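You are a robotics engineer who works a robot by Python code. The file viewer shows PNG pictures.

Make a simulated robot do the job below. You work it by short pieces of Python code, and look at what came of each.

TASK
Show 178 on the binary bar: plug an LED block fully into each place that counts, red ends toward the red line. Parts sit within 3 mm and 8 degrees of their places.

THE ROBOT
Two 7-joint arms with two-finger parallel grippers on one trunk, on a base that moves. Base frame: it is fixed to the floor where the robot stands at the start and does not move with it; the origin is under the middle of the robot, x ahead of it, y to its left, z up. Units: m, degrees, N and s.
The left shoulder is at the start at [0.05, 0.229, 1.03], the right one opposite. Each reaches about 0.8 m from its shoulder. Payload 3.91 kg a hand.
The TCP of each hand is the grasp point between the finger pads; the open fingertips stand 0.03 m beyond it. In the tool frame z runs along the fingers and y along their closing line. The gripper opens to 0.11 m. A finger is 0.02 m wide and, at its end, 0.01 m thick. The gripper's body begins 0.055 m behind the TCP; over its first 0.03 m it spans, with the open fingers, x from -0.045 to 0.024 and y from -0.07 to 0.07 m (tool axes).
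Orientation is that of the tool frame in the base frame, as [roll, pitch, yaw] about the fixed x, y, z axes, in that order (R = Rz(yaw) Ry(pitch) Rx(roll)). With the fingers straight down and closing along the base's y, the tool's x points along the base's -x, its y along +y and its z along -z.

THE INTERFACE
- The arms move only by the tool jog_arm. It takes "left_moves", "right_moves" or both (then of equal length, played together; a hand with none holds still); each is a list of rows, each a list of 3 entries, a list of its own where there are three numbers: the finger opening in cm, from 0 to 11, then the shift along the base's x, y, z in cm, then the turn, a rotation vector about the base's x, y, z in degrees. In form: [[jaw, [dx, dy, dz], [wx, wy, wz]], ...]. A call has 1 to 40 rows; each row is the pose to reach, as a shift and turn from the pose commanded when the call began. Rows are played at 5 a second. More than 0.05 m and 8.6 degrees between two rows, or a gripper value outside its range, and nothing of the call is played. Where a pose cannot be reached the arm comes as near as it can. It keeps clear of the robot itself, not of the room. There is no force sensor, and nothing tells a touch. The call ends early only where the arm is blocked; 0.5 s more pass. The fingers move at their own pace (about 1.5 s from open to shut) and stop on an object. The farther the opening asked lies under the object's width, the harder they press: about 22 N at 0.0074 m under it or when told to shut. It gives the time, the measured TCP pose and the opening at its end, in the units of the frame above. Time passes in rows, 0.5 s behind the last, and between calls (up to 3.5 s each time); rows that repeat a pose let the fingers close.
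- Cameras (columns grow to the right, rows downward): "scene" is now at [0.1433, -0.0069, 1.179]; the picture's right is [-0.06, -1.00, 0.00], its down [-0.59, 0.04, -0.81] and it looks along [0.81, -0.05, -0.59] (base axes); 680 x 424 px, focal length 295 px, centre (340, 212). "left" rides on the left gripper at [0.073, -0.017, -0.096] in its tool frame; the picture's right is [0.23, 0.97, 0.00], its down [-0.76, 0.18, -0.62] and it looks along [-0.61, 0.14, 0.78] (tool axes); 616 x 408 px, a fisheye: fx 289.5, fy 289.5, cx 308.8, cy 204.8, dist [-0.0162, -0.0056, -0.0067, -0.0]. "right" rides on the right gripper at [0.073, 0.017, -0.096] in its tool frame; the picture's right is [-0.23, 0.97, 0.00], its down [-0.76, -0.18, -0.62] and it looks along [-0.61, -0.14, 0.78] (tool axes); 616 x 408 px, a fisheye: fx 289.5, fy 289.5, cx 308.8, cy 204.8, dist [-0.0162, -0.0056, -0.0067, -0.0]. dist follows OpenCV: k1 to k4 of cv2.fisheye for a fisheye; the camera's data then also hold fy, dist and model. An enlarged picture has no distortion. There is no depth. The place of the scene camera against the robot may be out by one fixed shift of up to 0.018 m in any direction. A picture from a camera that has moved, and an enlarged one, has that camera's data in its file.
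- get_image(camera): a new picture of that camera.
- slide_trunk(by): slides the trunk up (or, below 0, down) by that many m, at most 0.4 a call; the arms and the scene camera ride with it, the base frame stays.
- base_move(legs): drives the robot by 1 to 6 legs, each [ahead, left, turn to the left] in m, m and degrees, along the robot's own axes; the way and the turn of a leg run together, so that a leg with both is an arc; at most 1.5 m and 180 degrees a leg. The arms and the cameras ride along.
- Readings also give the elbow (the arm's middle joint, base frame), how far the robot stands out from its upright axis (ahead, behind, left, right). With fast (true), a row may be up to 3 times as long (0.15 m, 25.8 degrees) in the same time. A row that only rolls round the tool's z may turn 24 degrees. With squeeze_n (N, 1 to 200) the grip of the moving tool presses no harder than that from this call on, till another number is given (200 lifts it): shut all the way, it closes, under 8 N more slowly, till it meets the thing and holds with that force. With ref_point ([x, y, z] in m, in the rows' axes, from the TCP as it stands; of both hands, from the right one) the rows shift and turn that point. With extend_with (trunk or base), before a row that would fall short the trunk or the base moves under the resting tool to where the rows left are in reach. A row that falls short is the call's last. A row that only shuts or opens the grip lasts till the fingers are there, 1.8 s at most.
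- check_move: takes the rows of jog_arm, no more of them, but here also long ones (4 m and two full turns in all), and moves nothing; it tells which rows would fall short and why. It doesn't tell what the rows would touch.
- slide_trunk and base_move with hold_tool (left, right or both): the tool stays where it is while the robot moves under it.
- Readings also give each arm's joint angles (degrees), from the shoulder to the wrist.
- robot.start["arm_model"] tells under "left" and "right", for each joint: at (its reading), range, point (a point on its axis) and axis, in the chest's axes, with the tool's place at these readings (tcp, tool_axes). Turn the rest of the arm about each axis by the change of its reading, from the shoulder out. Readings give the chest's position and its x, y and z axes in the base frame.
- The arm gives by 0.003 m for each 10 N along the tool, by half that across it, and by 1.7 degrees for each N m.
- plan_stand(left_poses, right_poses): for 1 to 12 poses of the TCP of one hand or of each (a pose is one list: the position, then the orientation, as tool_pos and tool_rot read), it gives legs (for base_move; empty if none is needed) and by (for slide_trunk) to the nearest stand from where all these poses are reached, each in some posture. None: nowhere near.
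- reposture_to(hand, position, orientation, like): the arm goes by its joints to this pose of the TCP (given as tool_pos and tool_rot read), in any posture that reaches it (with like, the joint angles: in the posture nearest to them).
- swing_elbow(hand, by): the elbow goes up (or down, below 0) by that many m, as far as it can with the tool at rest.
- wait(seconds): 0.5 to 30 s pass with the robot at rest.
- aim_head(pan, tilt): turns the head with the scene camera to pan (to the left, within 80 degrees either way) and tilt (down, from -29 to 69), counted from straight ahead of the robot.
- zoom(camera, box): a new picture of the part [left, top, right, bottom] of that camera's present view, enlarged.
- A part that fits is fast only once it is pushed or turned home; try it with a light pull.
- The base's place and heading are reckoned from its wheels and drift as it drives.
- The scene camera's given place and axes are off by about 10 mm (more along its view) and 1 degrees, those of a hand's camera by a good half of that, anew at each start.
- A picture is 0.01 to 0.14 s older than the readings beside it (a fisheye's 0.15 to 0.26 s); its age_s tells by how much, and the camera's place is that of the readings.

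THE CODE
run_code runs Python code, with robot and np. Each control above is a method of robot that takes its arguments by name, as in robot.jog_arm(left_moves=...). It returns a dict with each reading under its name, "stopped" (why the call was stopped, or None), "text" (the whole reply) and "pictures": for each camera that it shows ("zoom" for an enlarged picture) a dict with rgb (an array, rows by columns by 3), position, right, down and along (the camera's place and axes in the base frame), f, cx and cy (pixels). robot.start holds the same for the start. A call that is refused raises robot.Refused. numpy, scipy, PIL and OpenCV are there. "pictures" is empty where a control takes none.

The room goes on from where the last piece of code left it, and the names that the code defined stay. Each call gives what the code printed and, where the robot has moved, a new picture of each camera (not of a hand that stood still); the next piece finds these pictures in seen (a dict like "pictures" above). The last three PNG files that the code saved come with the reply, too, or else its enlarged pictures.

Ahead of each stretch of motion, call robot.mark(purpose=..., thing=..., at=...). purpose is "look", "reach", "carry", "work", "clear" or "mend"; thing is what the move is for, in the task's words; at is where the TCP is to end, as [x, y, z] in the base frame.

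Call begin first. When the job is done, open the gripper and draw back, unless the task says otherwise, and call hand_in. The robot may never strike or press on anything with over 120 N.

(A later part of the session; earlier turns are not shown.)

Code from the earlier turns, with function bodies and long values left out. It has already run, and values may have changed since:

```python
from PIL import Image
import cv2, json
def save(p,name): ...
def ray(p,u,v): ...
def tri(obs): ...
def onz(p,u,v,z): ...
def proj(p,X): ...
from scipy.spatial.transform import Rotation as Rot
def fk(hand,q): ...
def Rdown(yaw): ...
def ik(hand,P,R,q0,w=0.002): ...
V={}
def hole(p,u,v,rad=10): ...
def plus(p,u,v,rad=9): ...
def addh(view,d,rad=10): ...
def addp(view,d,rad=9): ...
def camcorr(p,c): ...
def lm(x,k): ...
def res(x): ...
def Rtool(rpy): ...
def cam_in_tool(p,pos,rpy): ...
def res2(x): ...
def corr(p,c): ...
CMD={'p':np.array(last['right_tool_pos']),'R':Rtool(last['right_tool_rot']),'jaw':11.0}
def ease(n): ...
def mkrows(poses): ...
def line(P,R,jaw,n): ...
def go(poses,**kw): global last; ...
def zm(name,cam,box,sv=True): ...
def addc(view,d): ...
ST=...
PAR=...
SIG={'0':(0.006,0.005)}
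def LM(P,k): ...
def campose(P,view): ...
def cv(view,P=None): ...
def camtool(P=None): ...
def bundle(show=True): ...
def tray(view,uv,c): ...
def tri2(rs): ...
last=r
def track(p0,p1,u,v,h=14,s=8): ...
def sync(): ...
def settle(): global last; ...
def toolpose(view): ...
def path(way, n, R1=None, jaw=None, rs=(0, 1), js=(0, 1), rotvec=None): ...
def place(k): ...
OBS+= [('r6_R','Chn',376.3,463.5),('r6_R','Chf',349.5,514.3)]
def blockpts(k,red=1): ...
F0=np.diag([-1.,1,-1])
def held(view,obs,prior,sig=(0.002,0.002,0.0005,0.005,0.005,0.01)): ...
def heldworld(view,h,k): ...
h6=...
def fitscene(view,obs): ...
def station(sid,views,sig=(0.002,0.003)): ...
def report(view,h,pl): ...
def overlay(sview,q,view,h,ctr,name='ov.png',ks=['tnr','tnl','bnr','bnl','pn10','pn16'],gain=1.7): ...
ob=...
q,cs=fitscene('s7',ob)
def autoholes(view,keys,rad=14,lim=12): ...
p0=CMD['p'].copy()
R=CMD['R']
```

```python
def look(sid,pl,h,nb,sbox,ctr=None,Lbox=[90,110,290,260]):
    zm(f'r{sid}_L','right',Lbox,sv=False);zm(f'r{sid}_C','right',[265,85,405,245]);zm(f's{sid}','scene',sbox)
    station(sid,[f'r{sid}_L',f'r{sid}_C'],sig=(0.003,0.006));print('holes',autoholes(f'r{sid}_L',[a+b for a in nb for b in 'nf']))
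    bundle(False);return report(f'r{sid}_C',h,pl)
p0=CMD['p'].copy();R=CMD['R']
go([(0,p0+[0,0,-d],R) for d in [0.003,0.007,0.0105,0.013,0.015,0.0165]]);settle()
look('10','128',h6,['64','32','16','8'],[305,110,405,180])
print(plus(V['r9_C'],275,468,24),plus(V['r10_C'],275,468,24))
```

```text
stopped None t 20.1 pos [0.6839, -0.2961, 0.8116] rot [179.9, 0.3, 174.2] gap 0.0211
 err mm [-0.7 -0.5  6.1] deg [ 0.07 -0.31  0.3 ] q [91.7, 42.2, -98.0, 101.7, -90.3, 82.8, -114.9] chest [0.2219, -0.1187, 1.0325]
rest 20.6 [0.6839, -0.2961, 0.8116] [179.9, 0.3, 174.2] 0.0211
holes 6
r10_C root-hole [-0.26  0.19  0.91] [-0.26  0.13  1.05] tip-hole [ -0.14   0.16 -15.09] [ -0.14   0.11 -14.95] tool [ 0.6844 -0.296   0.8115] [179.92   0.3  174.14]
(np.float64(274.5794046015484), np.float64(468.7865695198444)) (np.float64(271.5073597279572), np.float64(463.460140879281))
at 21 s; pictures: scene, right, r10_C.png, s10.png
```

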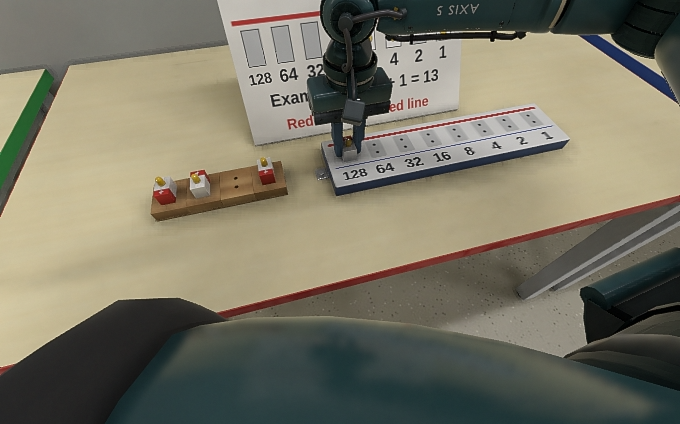

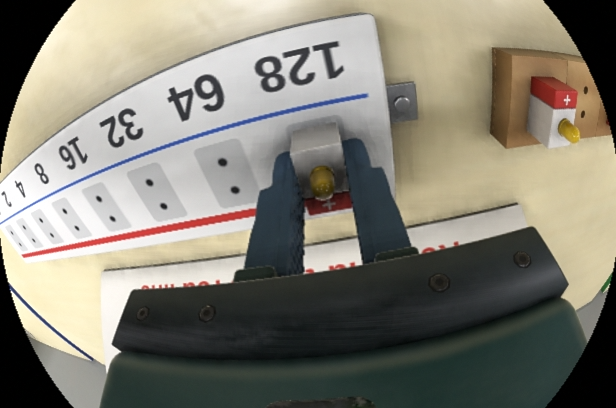

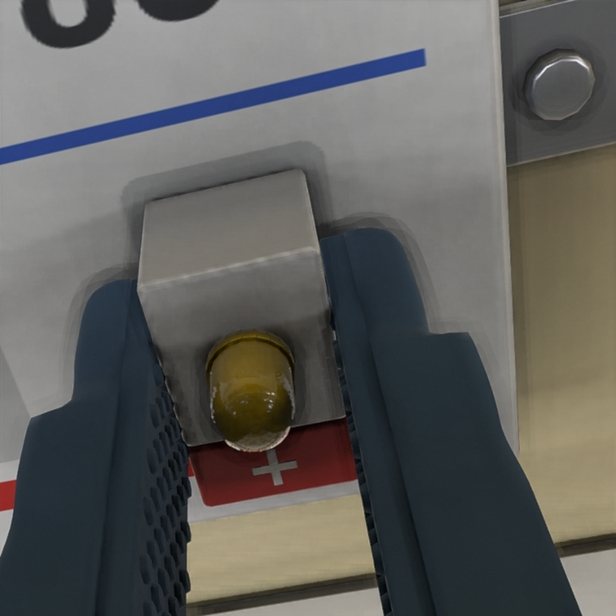

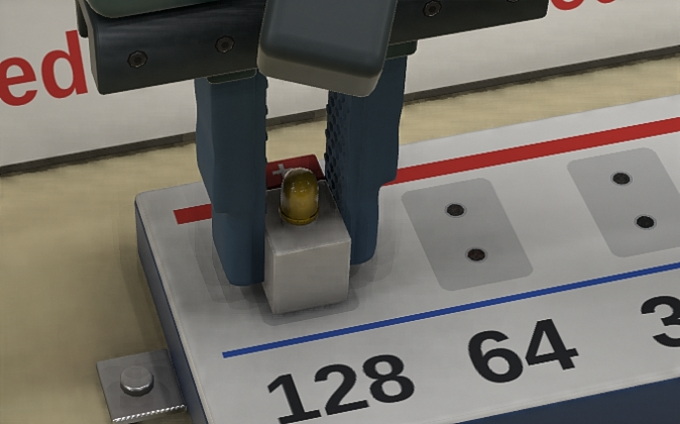

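```python
robot.mark(purpose='work',thing='light pull on the LED block in place 128',at=[0.6846,-0.296,0.8135])
p0=CMD['p'].copy();R=CMD['R']
go([(0,p0+[0,0,d],R) for d in [0.004,0.007,0.008]]);settle()
look('11','128',h6,['64','32','16','8'],[305,110,405,180])
print(track(V['r10_C'],V['r11_C'],275,468),track(V['r10_C'],V['r11_C'],146,204),track(V['r10_C'],V['r11_C'],560,85,h=40))
```

```text
stopped None t 21.4 pos [0.684, -0.296, 0.8116] rot [-180.0, 0.2, 174.2] gap 0.0211
 err mm [-0.6 -0.4 -1.9] deg [-0.02 -0.2   0.3 ] q [91.8, 42.2, -97.9, 101.8, -90.2, 83.0, -114.8] chest [0.2233, -0.1196, 1.0332]
rest 21.9 [0.684, -0.296, 0.8116] [-180.0, 0.2, 174.2] 0.0211
holes 6
r11_C root-hole [-0.23  0.16  0.89] [-0.24  0.1   0.99] tip-hole [ -0.16   0.13 -15.11] [ -0.16   0.07 -15.01] tool [ 0.6845 -0.296   0.8114] [179.97   0.15 174.13]
[275.0802 468.0159] [146.0562 204.0204] [560.1287  85.2695]
at 22 s; pictures: scene, r11_C.png, s11.png
```

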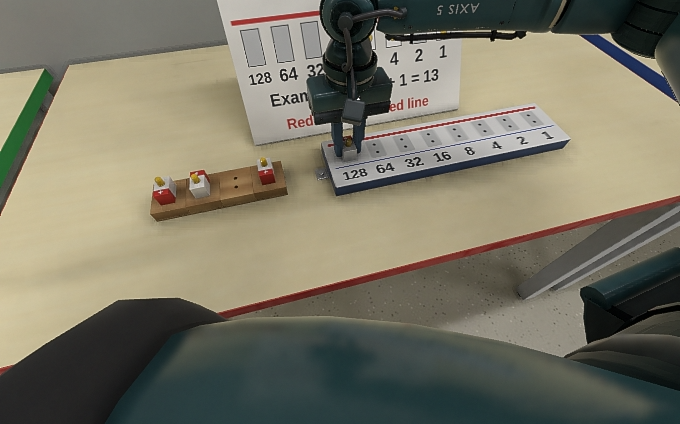

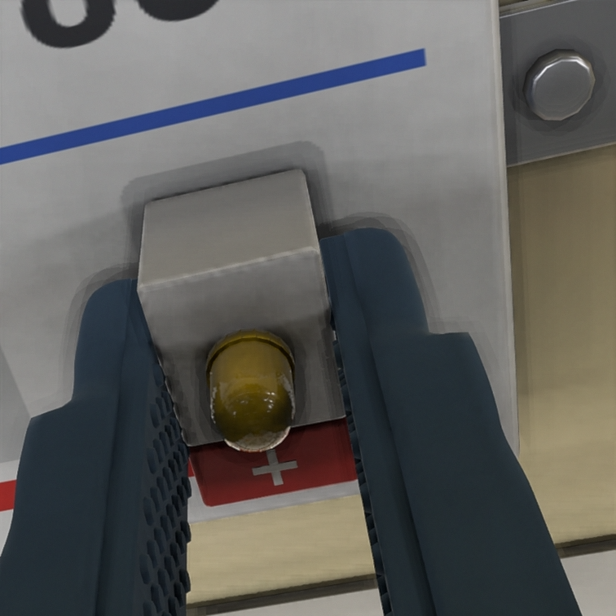

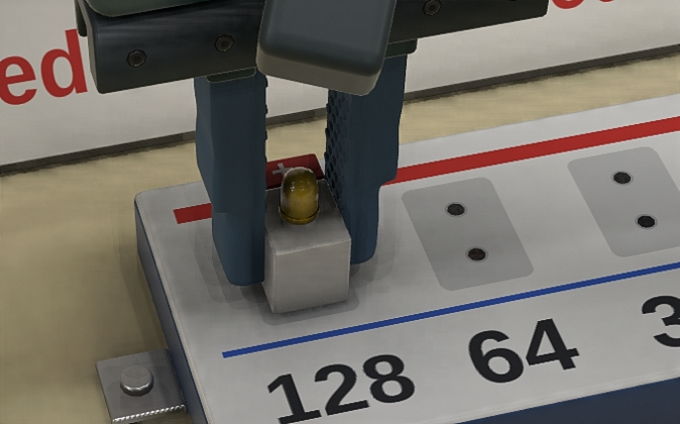

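```python
robot.mark(purpose='clear',thing='LED block in place 128',at=[0.6846,-0.2956,0.86])
p0=CMD['p'].copy();R=CMD['R']
go([(4.4,p0,R)])
Bp=np.r_[PAR['B'][:2]+[0.0001,0.0],0.807]
robot.mark(purpose='reach',thing='LED block (second in the rack)',at=[float(a) for a in Bp])
poses=path([p0+[0,0,0.02],p0+[0,0.002,0.042],p0+[0.003,0.04,0.062],Bp+[-0.002,-0.04,0.066],Bp+[0,-0.002,0.045],Bp+[0,0,0.025],Bp],16)
for q_ in poses: print(q_[1])
go(poses);settle()
p=zm('r12_C','right',[265,105,405,245]);p=zm('r12_L','right',[100,110,290,260]);p=zm('r12_R','right',[385,75,505,205])
```

```text
stopped None t 22.7 pos [0.6843, -0.2958, 0.8138] rot [-180.0, 0.2, 174.2] gap 0.0441
 err mm [-0.3 -0.2  0.3] deg [-0.02 -0.2   0.3 ] q [92.0, 42.2, -97.8, 101.8, -90.1, 83.2, -114.9] chest [0.2231, -0.1195, 1.0334]
[ 0.6846 -0.2956  0.8168]
[ 0.6846 -0.2956  0.8264]
[ 0.6846 -0.2953  0.8426]
[ 0.6848 -0.2909  0.8604]
[ 0.6868 -0.2661  0.8739]
[ 0.6888 -0.2375  0.8755]
[ 0.6906 -0.2058  0.8753]
[ 0.6924 -0.1719  0.875 ]
[ 0.6941 -0.138   0.8744]
[ 0.6957 -0.1066  0.8735]
[ 0.6973 -0.0777  0.8699]
[ 0.6985 -0.0551  0.855 ]
[ 0.6985 -0.0519  0.8356]
[ 0.6985 -0.0518  0.8199]
[ 0.6985 -0.0518  0.8103]
[ 0.6985 -0.0518  0.807 ]
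stopped None t 26.2 pos [0.6971, -0.0509, 0.8069] rot [-180.0, 0.2, 174.2] gap 0.0441
 err mm [-1.4  0.9 -0.1] deg [-0.02 -0.2   0.3 ] q [90.5, -0.3, -97.4, 71.4, -87.3, 83.1, -102.9] chest [0.2231, -0.1195, 1.0328]
rest 26.7 [0.6971, -0.051, 0.807] [-180.0, 0.2, 174.2] 0.0441
at 27 s; pictures: scene, right, r12_C.png, r12_L.png, r12_R.png
```

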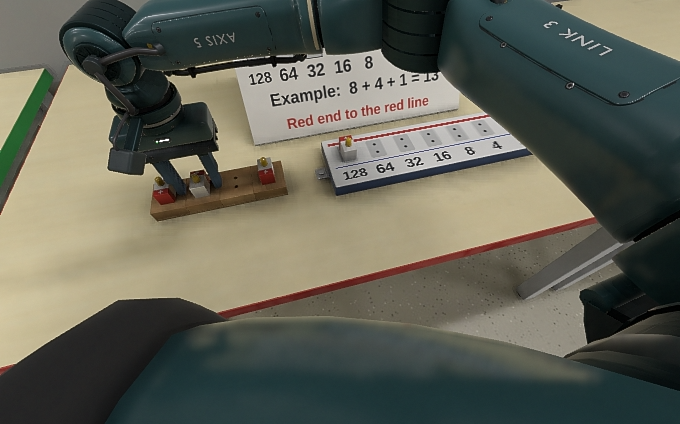

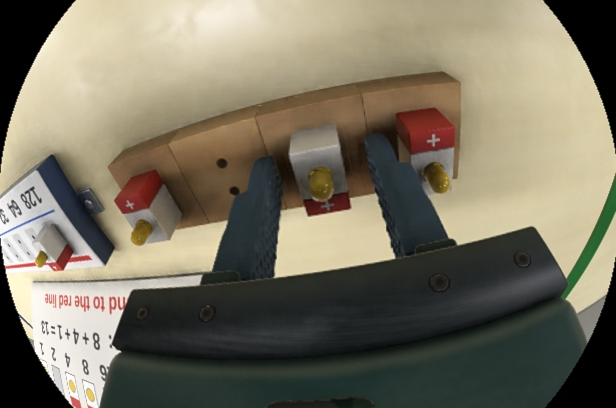

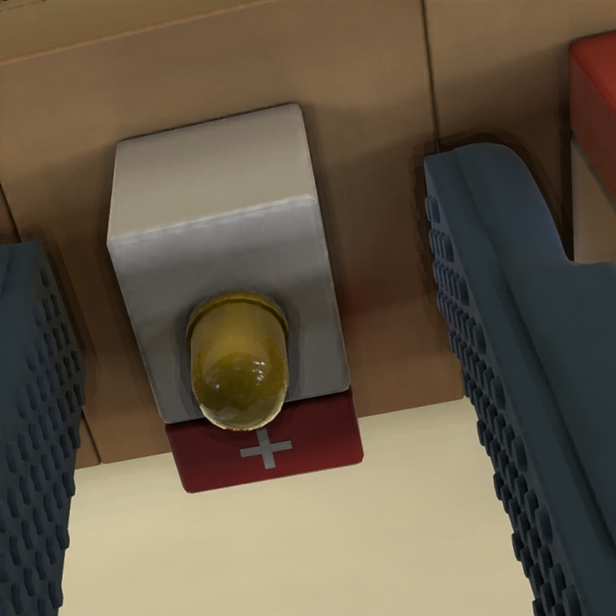

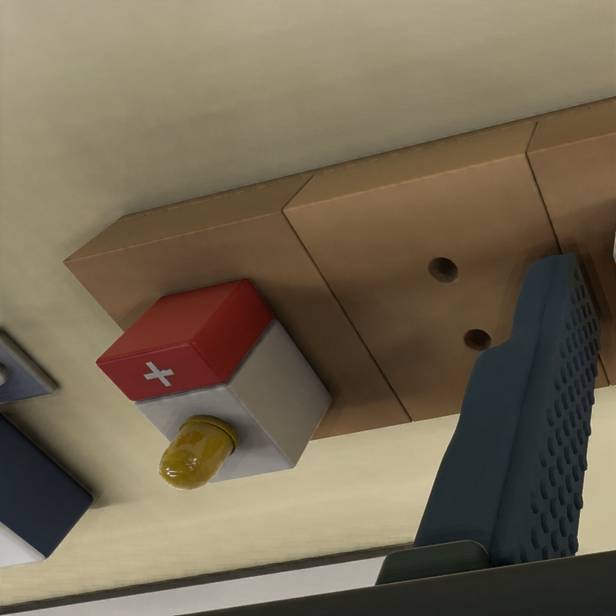

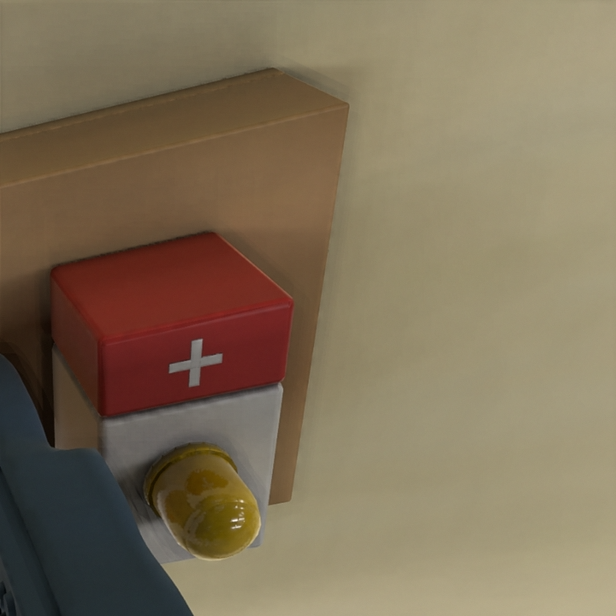

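```python
station('12',['r12_C','r12_L','r12_R'],sig=(0.0007,0.003))
addp('r12_L',{'D+':(159,373)},rad=15);addp('r12_R',{'A+':(195,362)},rad=29)
OBS+=[('r12_L','Chn',443.5,270),('r12_L','Chf',477,339.5)]
addc('r12_C',{'B.tnr':(107,241),'B.tnl':(317,195),'B.tFr':(186,494),'B.tFl':(364,461),'B.bnr':(117,141),'B.bnl':(299,102)})
addc('r12_R',{'A.tnr':(101,341),'A.tnl':(295,299),'A.bnr':(51,268),'A.bnl':(215,231),'A.tFl':(260,546)})
bundle(False)
tp,Rt=toolpose('r12_C');bB=Rt.T@(np.r_[PAR['B'][:2],PAR['blk'][0]]-tp);wB=Rot.from_matrix(Rt.T@Rot.from_euler('z',PAR['B'][2]).as_matrix()@F0).as_rotvec();print(tp,bB,np.degrees(wB))
assert abs(bB[1])<0.0015 and abs(bB[0])<0.003
go([(0.0,CMD['p']+[0,-0.0004,0],CMD['R'])])
assert 0.019<last['right_finger_gap']<0.023
p0=CMD['p'].copy()
ex=np.array([np.cos(PAR['bar'][3]),np.sin(PAR['bar'][3]),0])
seat=place('32')+ex*bB[0];seat[2]=0.8115-(0.0122-bB[2]);hov=seat+[0,0,0.0195];print(seat)
robot.mark(purpose='carry',thing='LED block to place 32',at=[float(a) for a in seat])
poses=path([p0+[0,0,0.02],p0+[0,-0.001,0.04],p0+[-0.003,-0.05,0.074],hov+[0.008,0.085,0.055],hov+[0,0.006,0.022],hov],19)
for q_ in poses: print(q_[1])
go(poses);settle()
p=zm('r13_L','right',[90,110,290,260]);p=zm('r13_C','right',[265,85,405,245]);p=zm('s13','scene',[365,100,465,170])
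```

```text
[ 0.6978 -0.0509  0.8075] [-0.001  -0.0008  0.0127] [0.1102 0.1038 0.2959]
stopped None t 27.5 pos [0.6971, -0.0511, 0.8071] rot [-180.0, 0.2, 174.2] gap 0.021
 err mm [-1.4  1.1  0.1] deg [-0.02 -0.2   0.3 ] q [90.5, -0.3, -97.4, 71.4, -87.3, 83.1, -102.8] chest [0.2231, -0.1195, 1.0328]
[ 0.6728 -0.3995  0.812 ]
[ 0.6985 -0.0522  0.8099]
[ 0.6985 -0.0522  0.8184]
[ 0.6985 -0.0523  0.8326]
[ 0.6985 -0.054   0.8504]
[ 0.6975 -0.0699  0.868 ]
[ 0.6958 -0.0983  0.8805]
[ 0.694  -0.1263  0.8824]
[ 0.692  -0.1584  0.8839]
[ 0.6897 -0.1933  0.885 ]
[ 0.6873 -0.2294  0.8858]
[ 0.6847 -0.2648  0.8862]
[ 0.6822 -0.2978  0.8864]
[ 0.6795 -0.328   0.8854]
[ 0.6762 -0.3579  0.8773]
[ 0.6737 -0.3804  0.8659]
[ 0.6728 -0.3924  0.855 ]
[ 0.6728 -0.3972  0.8439]
[ 0.6728 -0.399   0.8346]
[ 0.6728 -0.3995  0.8315]
stopped None t 31.6 pos [0.6729, -0.3988, 0.8305] rot [-180.0, 0.1, 174.2] gap 0.021
 err mm [ 0.1  0.7 -1. ] deg [-0.01 -0.1   0.3 ] q [94.7, 58.2, -97.6, 104.9, -88.6, 85.9, -127.8] chest [0.2225, -0.1193, 1.03]
rest 32.1 [0.6729, -0.3986, 0.8309] [-180.0, 0.2, 174.2] 0.021
at 32 s; pictures: scene, right, r13_L.png, r13_C.png, s13.png
```

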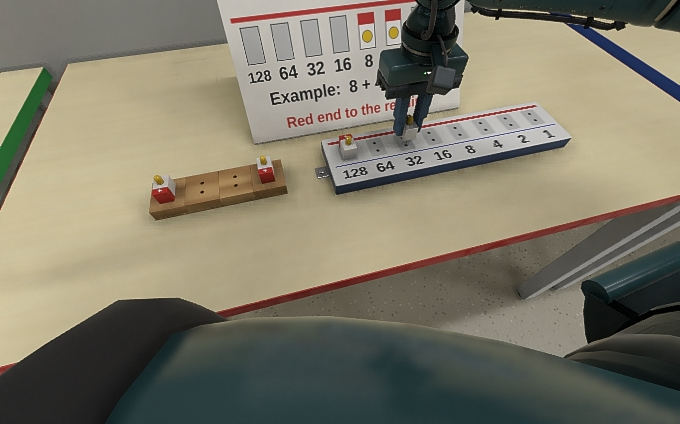

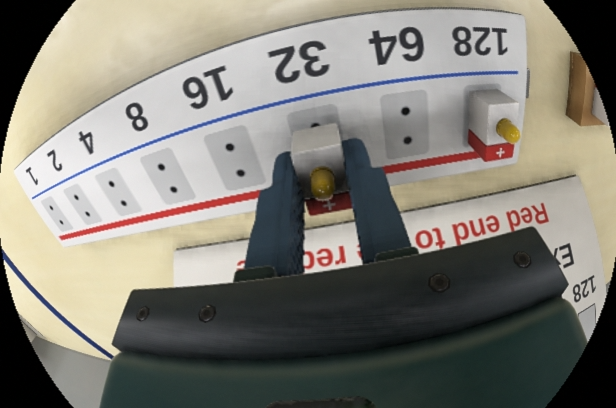

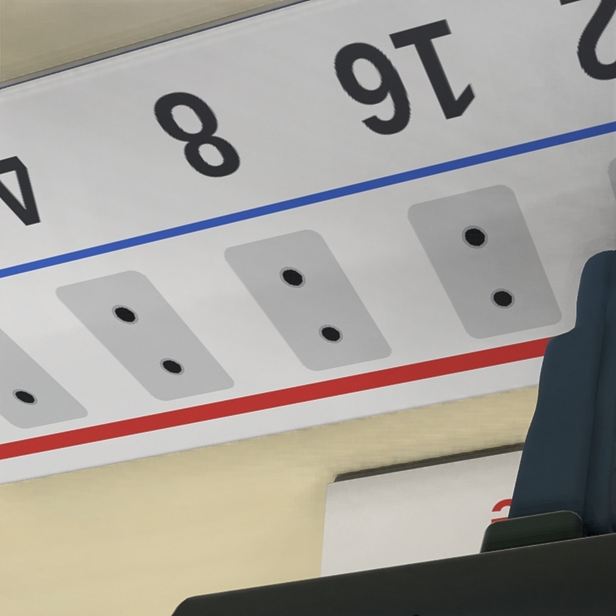

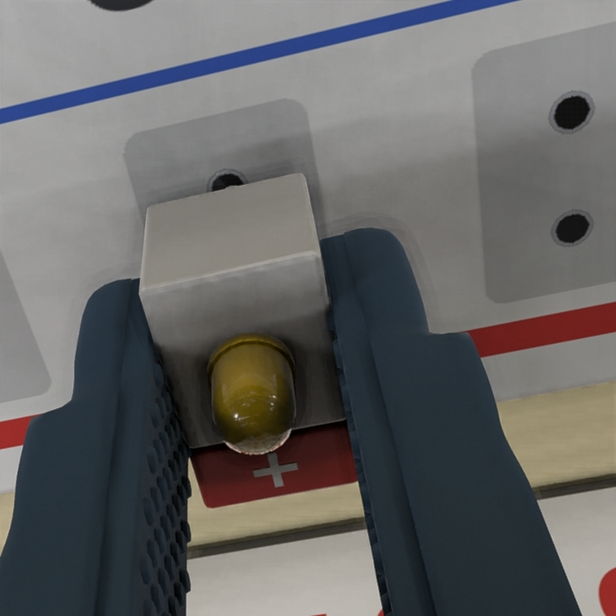

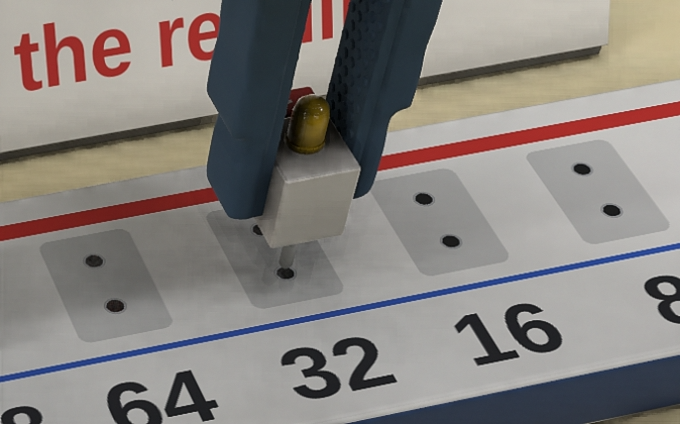

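```python
station('13',['r13_L','r13_C']);print(autoholes('r13_L',[a+b for a in ['16','8','4','2'] for b in 'nf']),autoholes('r13_C',['64n','64f'],rad=24))
bundle(False)
REF={'tnr':(137,285),'tnl':(319,246),'bnr':(146,204),'bnl':(302,168),'tFr':(204,507),'+':(274.7,468.6)}
def trackheld(view,guess=(0,0)):
    out={}
    for k,uv in REF.items():
        a=cv2.cvtColor(V['r7_C']['rgb'].astype(np.uint8),cv2.COLOR_RGB2GRAY);b=cv2.cvtColor(V[view]['rgb'].astype(np.uint8),cv2.COLOR_RGB2GRAY)
        out[k]=tuple(track(V['r7_C'],V[view],*uv,h=12 if k!='+' else 24))
    print({k:np.round(v,1) for k,v in out.items()});return out
trackheld('r13_C')
hB=held('r13_C',{'tnr':(139,289),'tnl':(320,250),'bnr':(147,208),'bnl':(303,172),'tFr':(205,509),'+':plus(V['r13_C'],276,470,24)},np.r_[bB,wB])
e=report('r13_C',hB,'32')
ob=[(LM(PAR,k),np.array(hole(V['s13'],*uv,rad=11))) for k,uv in {'64n':(115,306),'64f':(94,261),'16n':(451,241),'16f':(424,199),'8n':(611,210),'8f':(582,169)}.items()]
q,cs=fitscene('s13',ob);overlay('s13',q,'r13_C',hB,(300,220))
```

```text
7 2
{'tnr': array([138.6, 285.2], dtype=float32), 'tnl': array([319.1, 247.3], dtype=float32), 'bnr': array([147.5, 207.8], dtype=float32), 'bnl': array([302.7, 172. ], dtype=float32), 'tFr': array([205. , 508.7], dtype=float32), '+': array([275.5, 470.8], dtype=float32)}
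r13_C held [-0.74  0.05 12.34] [ 0.15 -0.18  0.37] res [ 0.2  0.9 -0.2  1.6  0.1 -1.1 -0.  -0.2  0.4  1.1 -0.2 -1.2  0.1  0.4
 -0.6  0.1 -1.   0.1]
r13_C root-hole [-0.23  0.96 19.83] [-0.23  0.91 19.91] tip-hole [-0.16  0.91  3.83] [-0.17  0.86  3.91] tool [ 0.6728 -0.3986  0.831 ] [179.99   0.07 174.15]
scene fit [-0.0016 -0.0054  0.0079 -0.0246  0.0102  0.0108] res [ 0.1  0.4 -0.1 -0.4  0.   0.3  0.1 -0.3 -0.1  0.3 -0.1 -0.4]
at 32 s; pictures: ov.png
```

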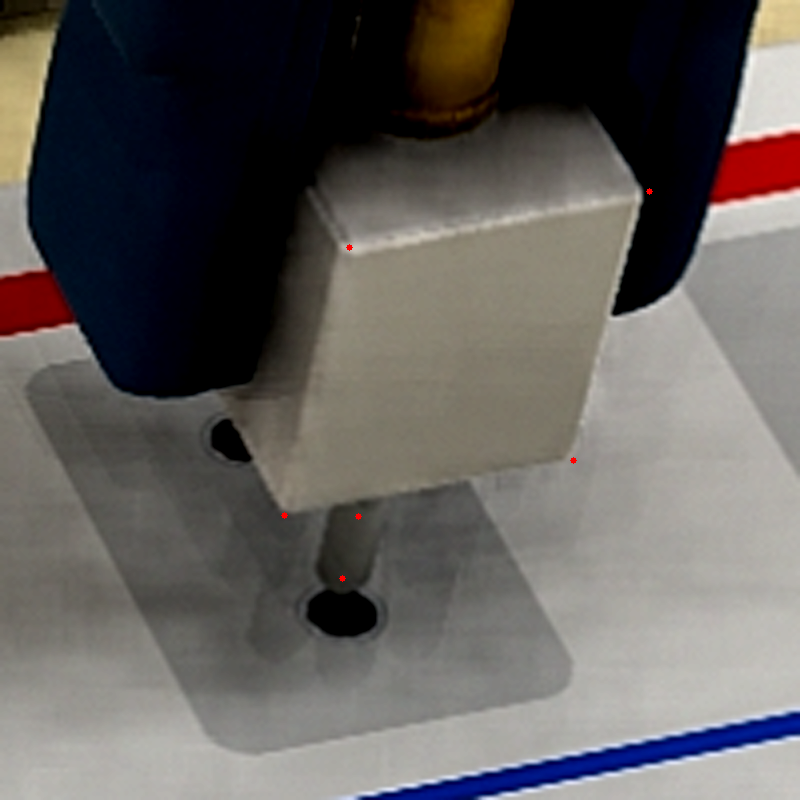

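```python
robot.mark(purpose='work',thing='plug the LED block into place 32',at=[0.6729,-0.3995,0.812])
p0=CMD['p'].copy();R=CMD['R'];c=np.array([0.0001,-0.0005,0])
go([(0,p0+c+[0,0,-d],R) for d in [0.0015,0.0035,0.006,0.009]]);settle()
e=look('14','32',hB,['16','8','4','2'],[365,100,465,170])
print(track(V['r13_C'],V['r14_C'],276,470,h=24),track(V['r13_C'],V['r14_C'],147,208))
```

```text
stopped None t 33.2 pos [0.6735, -0.4005, 0.8223] rot [-180.0, 0.3, 174.2] gap 0.021
 err mm [ 0.6 -0.5 -0.2] deg [-0.03 -0.3   0.3 ] q [93.9, 58.4, -97.9, 105.0, -89.4, 84.9, -127.9] chest [0.2225, -0.1193, 1.03]
rest 33.7 [0.6735, -0.4005, 0.8223] [-180.0, 0.2, 174.2] 0.021
holes 6
r14_C root-hole [-0.34 -0.03 11.65] [-0.35 -0.08 11.78] tip-hole [-0.24 -0.07 -4.35] [-0.24 -0.13 -4.22] tool [ 0.6726 -0.3996  0.8228] [179.98   0.2  174.14]
[276.1656 469.9181] [147.0312 207.4496]
at 34 s; pictures: scene, right, r14_C.png, s14.png
```

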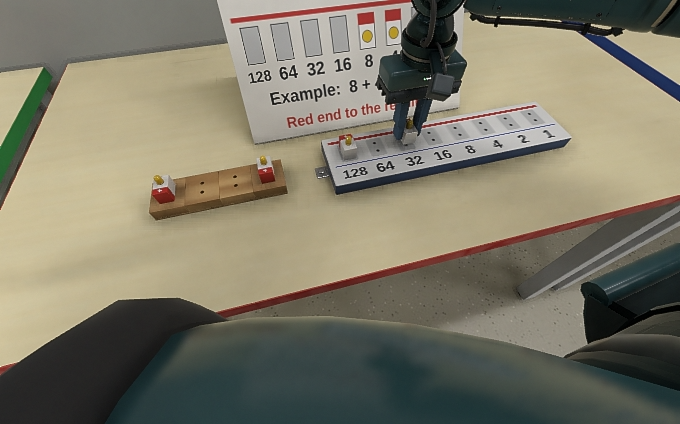

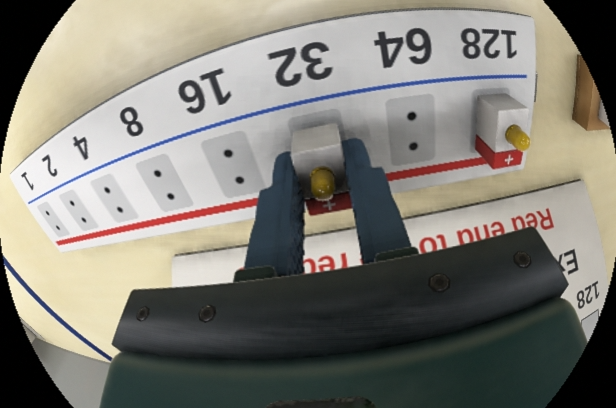

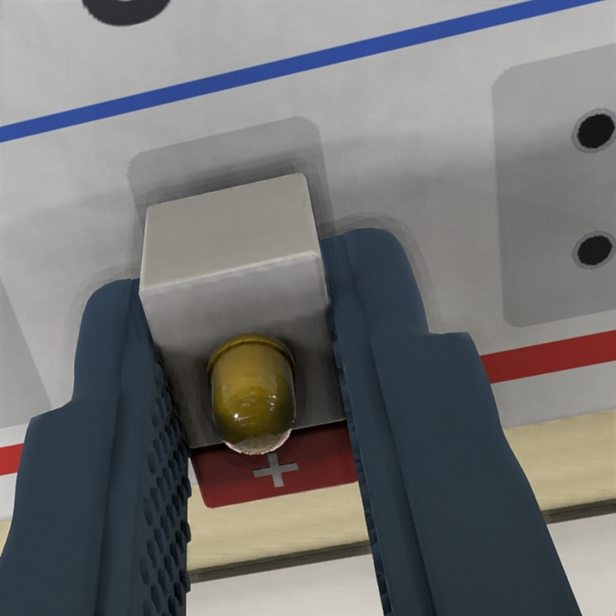

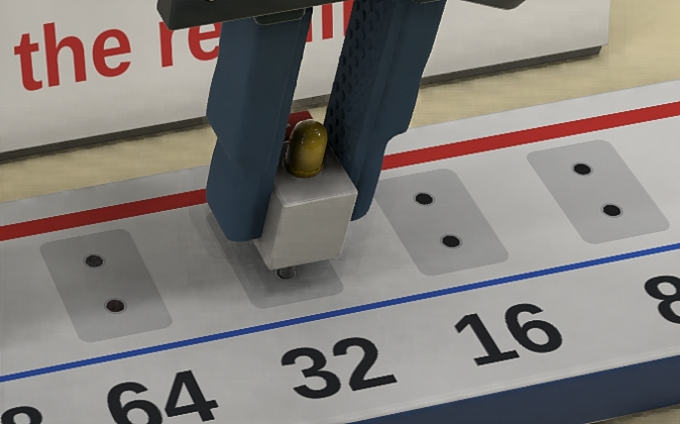

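```python
p0=CMD['p'].copy();R=CMD['R']
go([(0,p0+[0,0,-d],R) for d in [0.003,0.007,0.0105,0.013,0.015,0.0167]])
zp=last['right_tool_pos'][2]
e=look('15','32',hB,['16','8','4','2'],[365,100,465,170])
robot.mark(purpose='work',thing='light pull on the LED block in place 32',at=[0.6729,-0.4,0.814])
p0=CMD['p'].copy()
go([(0,p0+[0,0,d],R) for d in [0.004,0.007,0.0082]]);settle()
e=look('16','32',hB,['16','8','4','2'],[365,100,465,170])
print(track(V['r13_C'],V['r16_C'],276,470,h=16),track(V['r13_C'],V['r16_C'],250,345,h=16))
```

```text
stopped None t 35.0 pos [0.6724, -0.3998, 0.8122] rot [-180.0, 0.3, 174.2] gap 0.021
 err mm [-0.5  0.2  6.4] deg [-0.03 -0.3   0.3 ] q [92.5, 58.2, -98.2, 104.6, -90.5, 83.6, -127.9] chest [0.222, -0.1196, 1.0301]
holes 6
r15_C root-hole [-0.14  0.14  0.79] [-0.15  0.09  0.95] tip-hole [ -0.01   0.08 -15.21] [ -0.02   0.03 -15.05] tool [ 0.6727 -0.3994  0.812 ] [-180.      0.31  174.13]
stopped None t 35.7 pos [0.6724, -0.3998, 0.8122] rot [-180.0, 0.2, 174.2] gap 0.021
 err mm [-0.5  0.2 -1.8] deg [-0.02 -0.2   0.3 ] q [92.6, 58.2, -98.1, 104.8, -90.4, 83.8, -127.8] chest [0.2226, -0.1193, 1.0287]
rest 36.2 [0.6724, -0.3998, 0.8122] [-180.0, 0.2, 174.2] 0.021
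holes 6
r16_C root-hole [-0.15  0.13  0.81] [-0.15  0.08  0.94] tip-hole [ -0.04   0.08 -15.19] [ -0.05   0.04 -15.06] tool [ 0.6728 -0.3995  0.812 ] [179.96   0.2  174.15]
[275.9692 469.8774] [251.439  344.7439]
at 36 s; pictures: scene, right, s15.png, r16_C.png, s16.png
```

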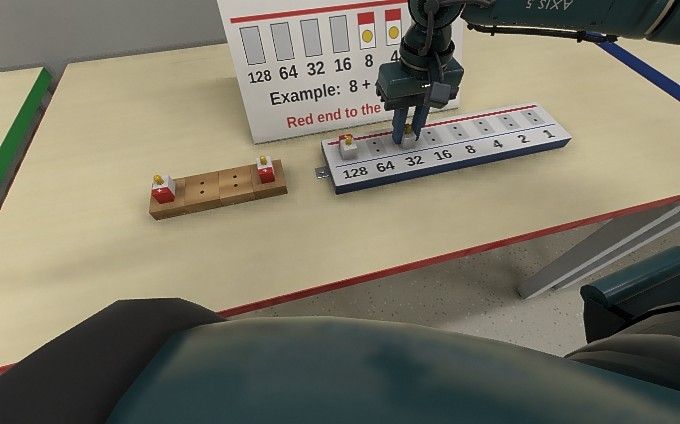

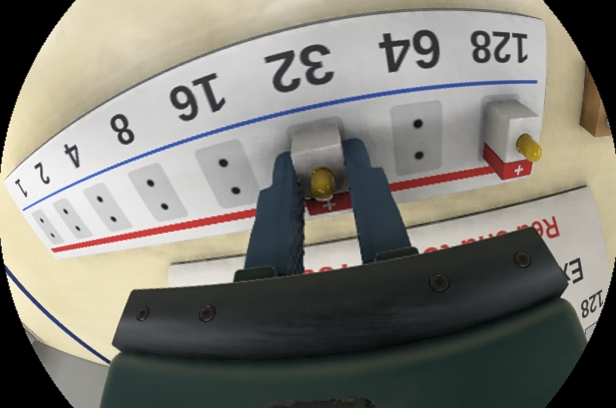

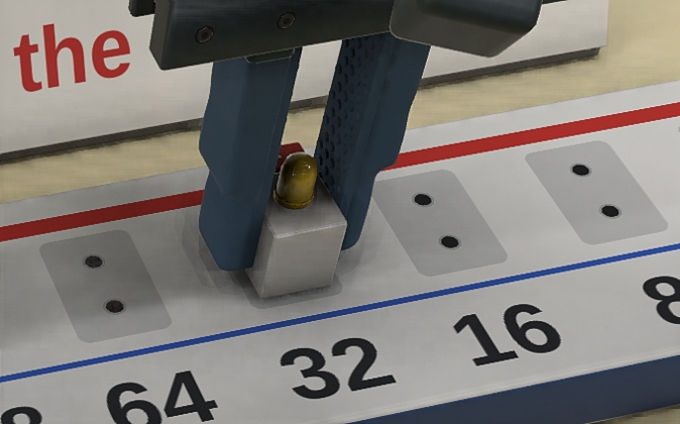

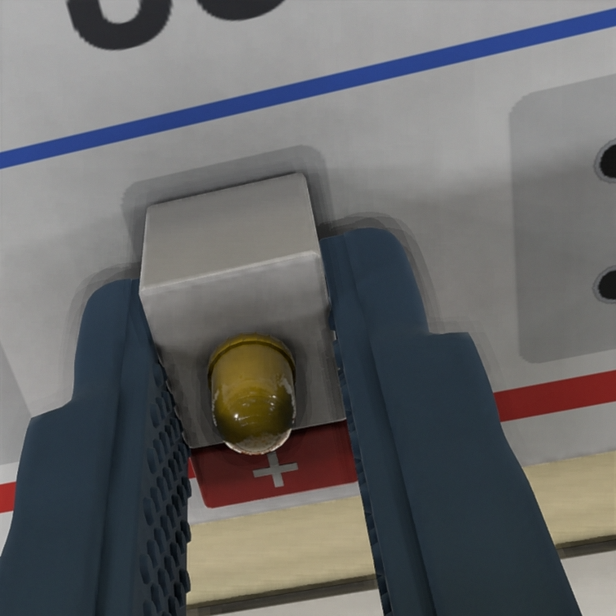

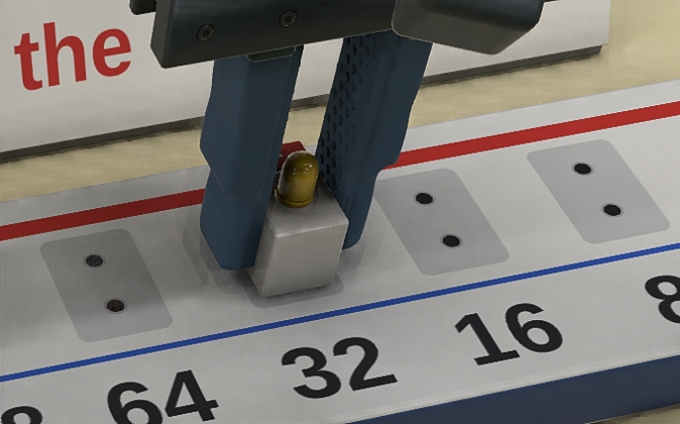

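```python
full=robot.get_image(camera='scene')['pictures']['scene'];qs=corr(full,cs)
zt=0.752
bl=onz(qs,254,143,zt);br=onz(qs,458,109,zt);print('sign bottom',bl,br)
ex=np.array([np.cos(PAR['bar'][3]),np.sin(PAR['bar'][3]),0]);ey=np.array([-ex[1],ex[0],0])
def onplane(p,u,v,P0,n):
    o,d=ray(p,u,v);return o+d*((P0-o)@n)/(d@n)
print('right edge',onplane(qs,465,0,br,ey),'left edge',onplane(qs,218,0,bl,ey))
rq=corr(robot.get_image(camera='right')['pictures']['right'],np.array(PAR['cam']))
print('sign bottom, hand cam',onz(rq,171,262,zt),onz(rq,584,186,zt))
q0s=corr(V['s_sign'],cs);b0=onz(q0s,557,413,zt);print('start view',b0,onplane(q0s,583,210,b0,ey));b1=onz(q0s,62,408,zt);print(b1,onplane(q0s,73,36,b1,ey))
p=zm('s_hand','scene',[360,0,500,150])
def turnpath(way,n,dyaw,r0,r1,jaw=None):
    ps=path(way,n,jaw=jaw)
    k=np.arange(1,n+1);v=np.clip(np.minimum(k-r0+1,r1-k+1)/3.0,0,1);a=np.cumsum(v)/v.sum()*dyaw
    rows=[[float(j),[float(t) for t in (P-CMD['p'])*100],[0.,0.,float(y)]] for (j,P,_),y in zip(ps,a)]
    end=(ps[-1][0],ps[-1][1],Rot.from_euler('z',dyaw,degrees=True).as_matrix()@CMD['R'])
    print('max step deg',np.abs(np.diff(np.r_[0,a])).max())
    return rows,end
```

```text
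sign bottom [ 0.7903 -0.1506  0.752 ] [ 0.7397 -0.5643  0.752 ]
right edge [ 0.8288 -0.5738  0.9145] left edge [ 0.9246 -0.1649  0.9349]
sign bottom, hand cam [ 0.7404 -0.5631  0.752 ] [ 0.7865 -0.1561  0.752 ]
start view [ 0.7329 -0.5634  0.752 ] [ 0.8095 -0.5716  0.8982]
[ 0.7732 -0.1501  0.752 ] [ 0.924  -0.1662  1.0115]
at 36 s; pictures: s_hand.png
```

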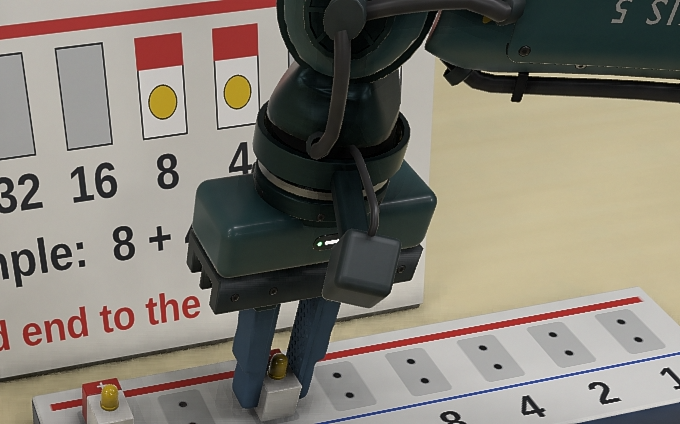

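```python
def transfer(P1,dyaw,ztop,lift,drop,jaw,nturn=24):
    # straight up, across with the turn, straight down; the three parts overlap
    p0=CMD['p'];n=lift+nturn+drop-2
    k=np.arange(1,n+1)
    sm=lambda t:0.5-0.5*np.cos(np.pi*np.clip(t,0,1))
    a0=lift-1;a1=a0+nturn
    sxy=sm((k-a0)/(a1-a0))
    v=np.clip(np.minimum(k-a0,a1-k+1)/3.0,0,1);yaw=np.cumsum(v)/v.sum()*dyaw
    z=p0[2]+(ztop-p0[2])*sm(k/(lift+2.0))+(P1[2]-ztop)*sm((k-(n-drop-2))/(drop+2.0))
    P=np.c_[p0[0]+(P1[0]-p0[0])*sxy,p0[1]+(P1[1]-p0[1])*sxy,z]
    rows=[[float(jaw),[float(t) for t in (Pi-p0)*100],[0.,0.,float(y)]] for Pi,y in zip(P,yaw)]
    return rows,(jaw,P[-1],Rot.from_euler('z',dyaw,degrees=True).as_matrix()@CMD['R']),np.c_[P,yaw]
def gorows(rows,end):
    global last
    r=robot.jog_arm(right_moves=rows);CMD['jaw'],CMD['p'],CMD['R']=end[0],np.array(end[1],float),end[2];last=r
    print('stopped',r['stopped'],'t',r['t'],'pos',r['right_tool_pos'],'rot',r['right_tool_rot'],'gap',r['right_finger_gap'])
    print(' err mm',((np.array(r['right_tool_pos'])-CMD['p'])*1000).round(1),'deg',np.degrees(Rot.from_matrix(Rtool(r['right_tool_rot'])@CMD['R'].T).as_rotvec()).round(2),'q',r['right_joint angles'],'chest',r['chest position'])
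    return r
Ap=np.r_[PAR['A'][:2],0.807]
rows,end,tab=transfer(Ap,-180,0.875,4,5,4.4);print(tab)
print(robot.check_move(right_moves=rows)['text'])
```

```text
[[   0.6729   -0.4       0.8181   -0.    ]
 [   0.6729   -0.4       0.8292   -0.    ]
 [   0.6729   -0.4       0.8445   -0.    ]
 [   0.673    -0.3983    0.8597   -2.7273]
 [   0.6734   -0.3932    0.8709   -8.1818]
 [   0.6741   -0.3847    0.875   -16.3636]
 [   0.675    -0.3732    0.875   -24.5455]
 [   0.6762   -0.3586    0.875   -32.7273]
 [   0.6775   -0.3414    0.875   -40.9091]
 [   0.6791   -0.3217    0.875   -49.0909]
 [   0.6808   -0.3       0.875   -57.2727]
 [   0.6826   -0.2765    0.875   -65.4545]
 [   0.6846   -0.2518    0.875   -73.6364]
 [   0.6866   -0.2261    0.875   -81.8182]
 [   0.6887   -0.2       0.875   -90.    ]
 [   0.6907   -0.1739    0.875   -98.1818]
 [   0.6927   -0.1483    0.875  -106.3636]
 [   0.6947   -0.1235    0.875  -114.5455]
 [   0.6965   -0.1001    0.875  -122.7273]
 [   0.6982   -0.0783    0.875  -130.9091]
 [   0.6998   -0.0586    0.875  -139.0909]
 [   0.7011   -0.0414    0.875  -147.2727]
 [   0.7023   -0.0269    0.875  -155.4545]
 [   0.7032   -0.0153    0.875  -163.6364]
 [   0.7039   -0.0069    0.8716 -171.8182]
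 [   0.7043   -0.0018    0.8622 -177.2727]
 [   0.7044   -0.0001    0.8486 -180.    ]
 [   0.7044   -0.0001    0.8334 -180.    ]
 [   0.7044   -0.0001    0.8198 -180.    ]
 [   0.7044   -0.0001    0.8104 -180.    ]
 [   0.7044   -0.0001    0.807  -180.    ]]
every row is in reach
at 36 s; pictures: scene
```

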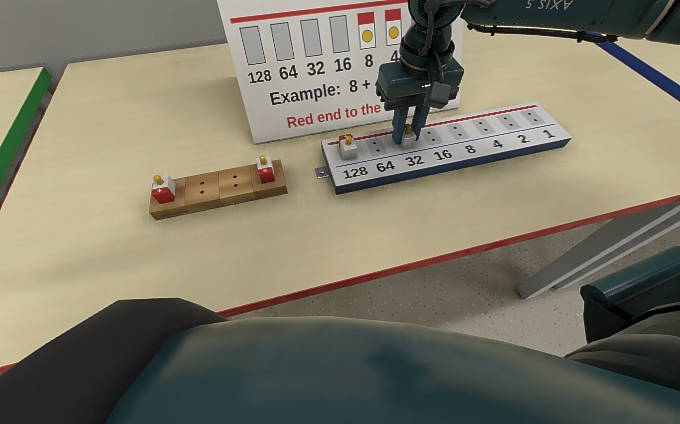

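```python
robot.mark(purpose='clear',thing='LED block in place 32',at=[0.6729,-0.4,0.86])
go([(4.4,CMD['p'].copy(),CMD['R'])])
robot.mark(purpose='reach',thing='LED block (first in the rack), hand turned half round',at=[float(a) for a in Ap])
gorows(rows,end);settle()
p=zm('r17_C','right',[265,105,405,245]);p=zm('r17_R','right',[385,65,585,215]);p=zm('s17','scene',[120,140,240,225])
```

```text
stopped None t 37.0 pos [0.6735, -0.3995, 0.8148] rot [-180.0, 0.2, 174.2] gap 0.0441
 err mm [0.6 0.5 0.8] deg [-0.02 -0.2   0.3 ] q [92.7, 58.2, -98.0, 104.8, -90.2, 84.0, -127.9] chest [0.2223, -0.1192, 1.0289]
stopped None t 43.5 pos [0.7027, -0.001, 0.8062] rot [179.7, 0.1, -5.6] gap 0.0441
 err mm [-1.7 -0.9 -0.8] deg [-0.29  0.13  0.5 ] q [93.3, -11.9, -102.4, 56.8, -80.1, 81.2, 73.1] chest [0.2225, -0.1197, 1.0284]
rest 44.0 [0.7026, -0.0009, 0.8066] [179.7, 0.1, -5.6] 0.0441
at 44 s; pictures: scene, right, r17_C.png, r17_R.png, s17.png
```

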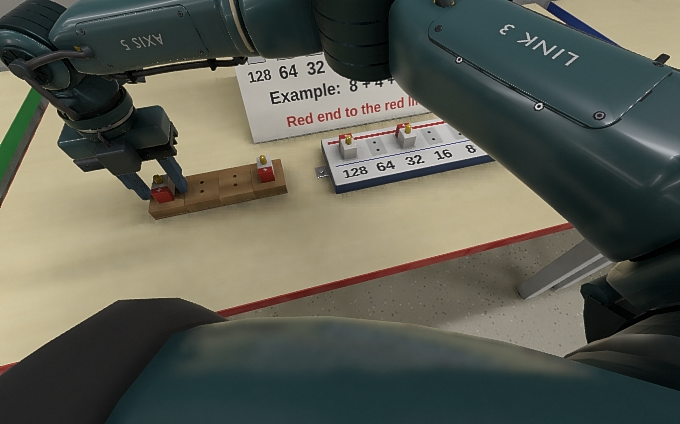

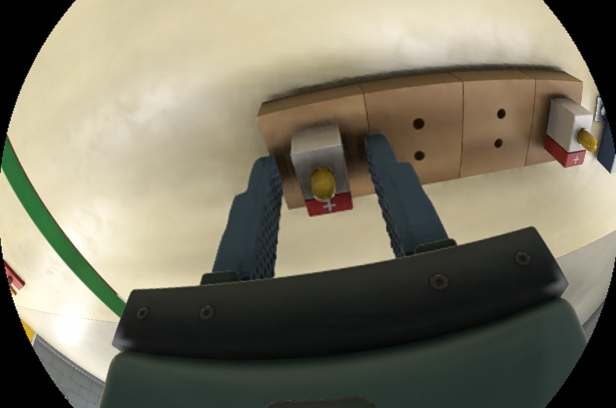

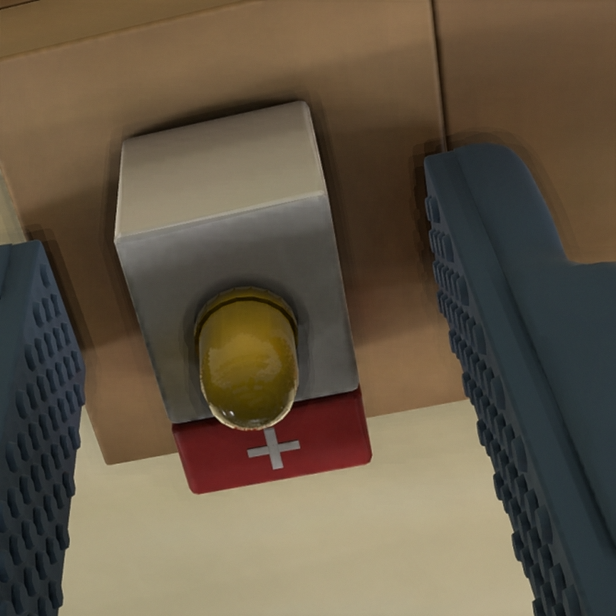

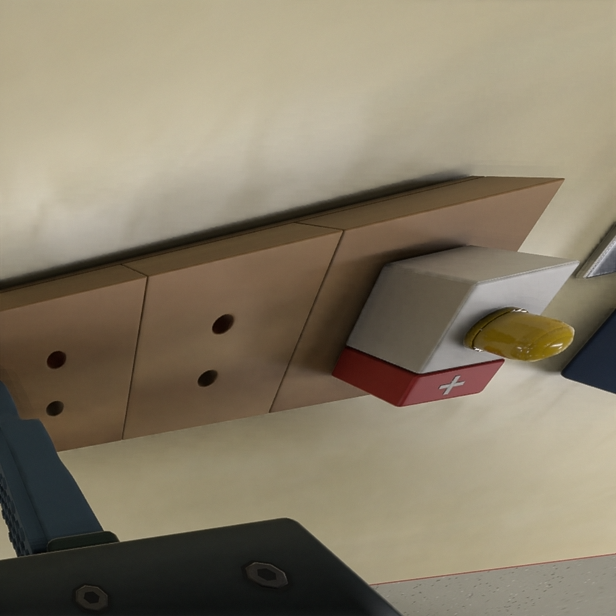

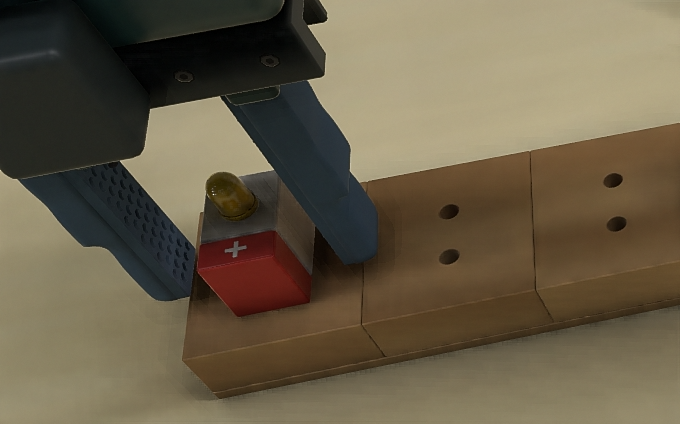

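```python
station('17',['r17_C','r17_R'],sig=(0.0008,0.003))
addp('r17_C',{'A+':(273,449)},rad=28);addp('r17_R',{'D+':(452,385)},rad=14)
OBS+=[('r17_R','Chf',223.5,323.5),('r17_R','Chn',207.5,378),('r17_R','Bhf',57,359.5),('r17_R','Bhn',55,408.5)]
addc('r17_C',{'A.tFl':(114,241),'A.tFr':(327,191),'A.bFl':(122,140),'A.bFr':(307,99),'A.tnl':(192,495),'A.tnr':(373,462)})
bundle(False)
tp,Rt=toolpose('r17_C');bA=Rt.T@(np.r_[PAR['A'][:2],PAR['blk'][0]]-tp);wA=Rot.from_matrix(Rt.T@Rot.from_euler('z',PAR['A'][2]+np.pi).as_matrix()@F0).as_rotvec();print(tp,bA,np.degrees(wA),PAR['st17'],camtool()[0],np.degrees(PAR['cam'][3:]))
hA0=held('r17_C',{'tnr':(114,241),'tnl':(327,191),'bnr':(122,140),'bnl':(307,99),'tFr':(192,495),'tFl':(373,462),'+':plus(V['r17_C'],273,449,28)},np.r_[bA,wA])
assert abs(bA[1])<0.0015 and abs(bA[0])<0.003
go([(0.0,CMD['p'].copy(),CMD['R'])])
assert 0.019<last['right_finger_gap']<0.023
ex=np.array([np.cos(PAR['bar'][3]),np.sin(PAR['bar'][3]),0])
seat=place('16')+ex*hA0[0];seat[2]=0.8115+(hA0[2]-0.0118);hov=seat+[0,0,0.0195];print(seat)
rows,end,tab=transfer(hov,180,0.886,6,4,0.0);print(tab)
print(robot.check_move(right_moves=rows)['text'])
```

```text
moved r17_C A+ (273, 449) 270.9 444.5
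[ 0.7048 -0.0004  0.8067] [-0.0003  0.      0.012 ] [0.1562 0.0973 0.6161] [ 0.0001  0.0011 -0.      0.0026  0.0001  0.0004] [ 0.0724  0.0099 -0.094 ] [-0.1774 -0.0483  0.2417]
r17_C held [-0.55 -0.01 12.19] [0.24 0.08 0.51] res [ 0.  -1.8 -1.   1.4  0.3 -1.1 -1.1 -0.4 -0.6 -0.8 -1.3 -0.   1.5  1.1
 -0.1 -0.   0.5  0.3 -0.  -0.2]
stopped None t 44.8 pos [0.7026, -0.0009, 0.8067] rot [179.7, 0.1, -5.9] gap 0.0207
 err mm [-1.8 -0.8 -0.3] deg [-0.29  0.13  0.2 ] q [93.3, -11.9, -102.4, 56.9, -80.1, 81.2, 73.4] chest [0.2224, -0.1197, 1.0284]
[ 0.6678 -0.4513  0.8119]
[[  0.7044  -0.0001   0.81     0.    ]
 [  0.7044  -0.0001   0.8186   0.    ]
 [  0.7044  -0.0001   0.8314   0.    ]
 [  0.7044  -0.0001   0.8465   0.    ]
 [  0.7044  -0.0001   0.8616   0.    ]
 [  0.7042  -0.002    0.8744   2.7273]
 [  0.7038  -0.0078   0.883    8.1818]
 [  0.703   -0.0173   0.886   16.3636]
 [  0.7019  -0.0303   0.886   24.5455]
 [  0.7006  -0.0467   0.886   32.7273]
 [  0.699   -0.0662   0.886   40.9091]
 [  0.6972  -0.0884   0.886   49.0909]
 [  0.6953  -0.1129   0.886   57.2727]
 [  0.6931  -0.1394   0.886   65.4545]
 [  0.6908  -0.1673   0.886   73.6364]
 [  0.6885  -0.1963   0.886   81.8182]
 [  0.6861  -0.2257   0.886   90.    ]
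 [  0.6837  -0.2552   0.886   98.1818]
 [  0.6814  -0.2841   0.886  106.3636]
 [  0.6791  -0.312    0.886  114.5455]
 [  0.677   -0.3385   0.886  122.7273]
 [  0.675   -0.3631   0.886  130.9091]
 [  0.6732  -0.3852   0.886  139.0909]
 [  0.6716  -0.4047   0.886  147.2727]
 [  0.6703  -0.4211   0.886  155.4545]
 [  0.6692  -0.4341   0.886  163.6364]
 [  0.6685  -0.4436   0.8823 171.8182]
 [  0.668   -0.4494   0.8723 177.2727]
 [  0.6678  -0.4513   0.8587 180.    ]
 [  0.6678  -0.4513   0.845  180.    ]
 [  0.6678  -0.4513   0.8351 180.    ]
 [  0.6678  -0.4513   0.8314 180.    ]]
every row is in reach
at 45 s; pictures: scene, right
```

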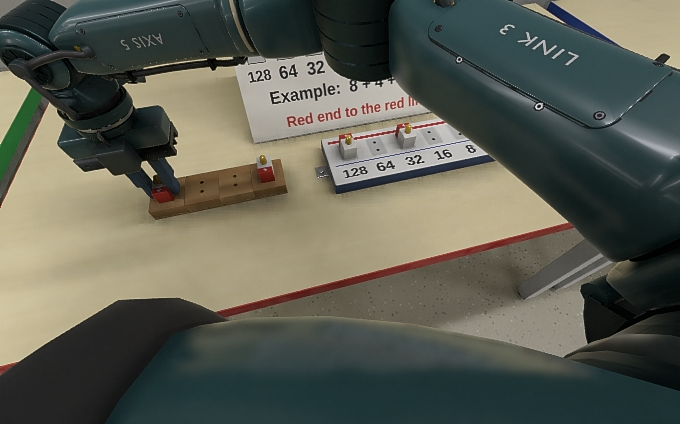

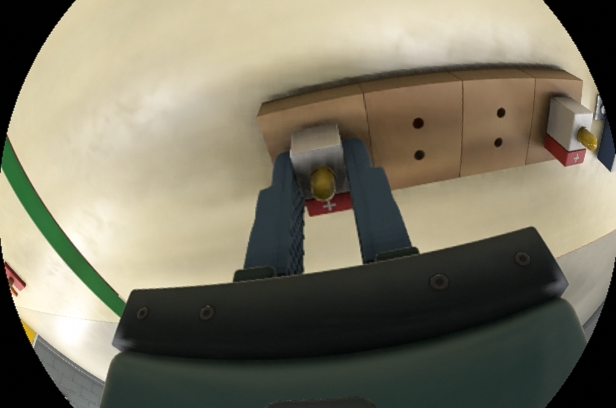

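```python
OBS=[o if (o[0],o[1])!=('r17_C','A+') else ('r17_C','A+',273.3,449.0) for o in OBS]
robot.mark(purpose='carry',thing='LED block to place 16, red end turned to the red line',at=[float(a) for a in seat])
gorows(rows,end);settle()
p=zm('r18_L','right',[90,110,290,260]);p=zm('r18_C','right',[265,85,405,245]);p=zm('s18','scene',[393,95,493,165])
station('18',['r18_L','r18_C']);print(autoholes('r18_L',[a+b for a in ['8','4','2','1'] for b in 'nf']))
bundle(False)
```

```text
stopped None t 51.5 pos [0.6681, -0.4518, 0.8305] rot [-179.9, -0.1, 174.0] gap 0.0207
 err mm [ 0.3 -0.5 -0.9] deg [-0.09  0.11  0.1 ] q [93.7, 65.0, -96.3, 103.5, -89.1, 86.8, -135.7] chest [0.2231, -0.1189, 1.0294]
rest 52.0 [0.6681, -0.4519, 0.8307] [-179.9, -0.1, 174.0] 0.0207
7
at 52 s; pictures: scene, right, r18_L.png, r18_C.png, s18.png
```

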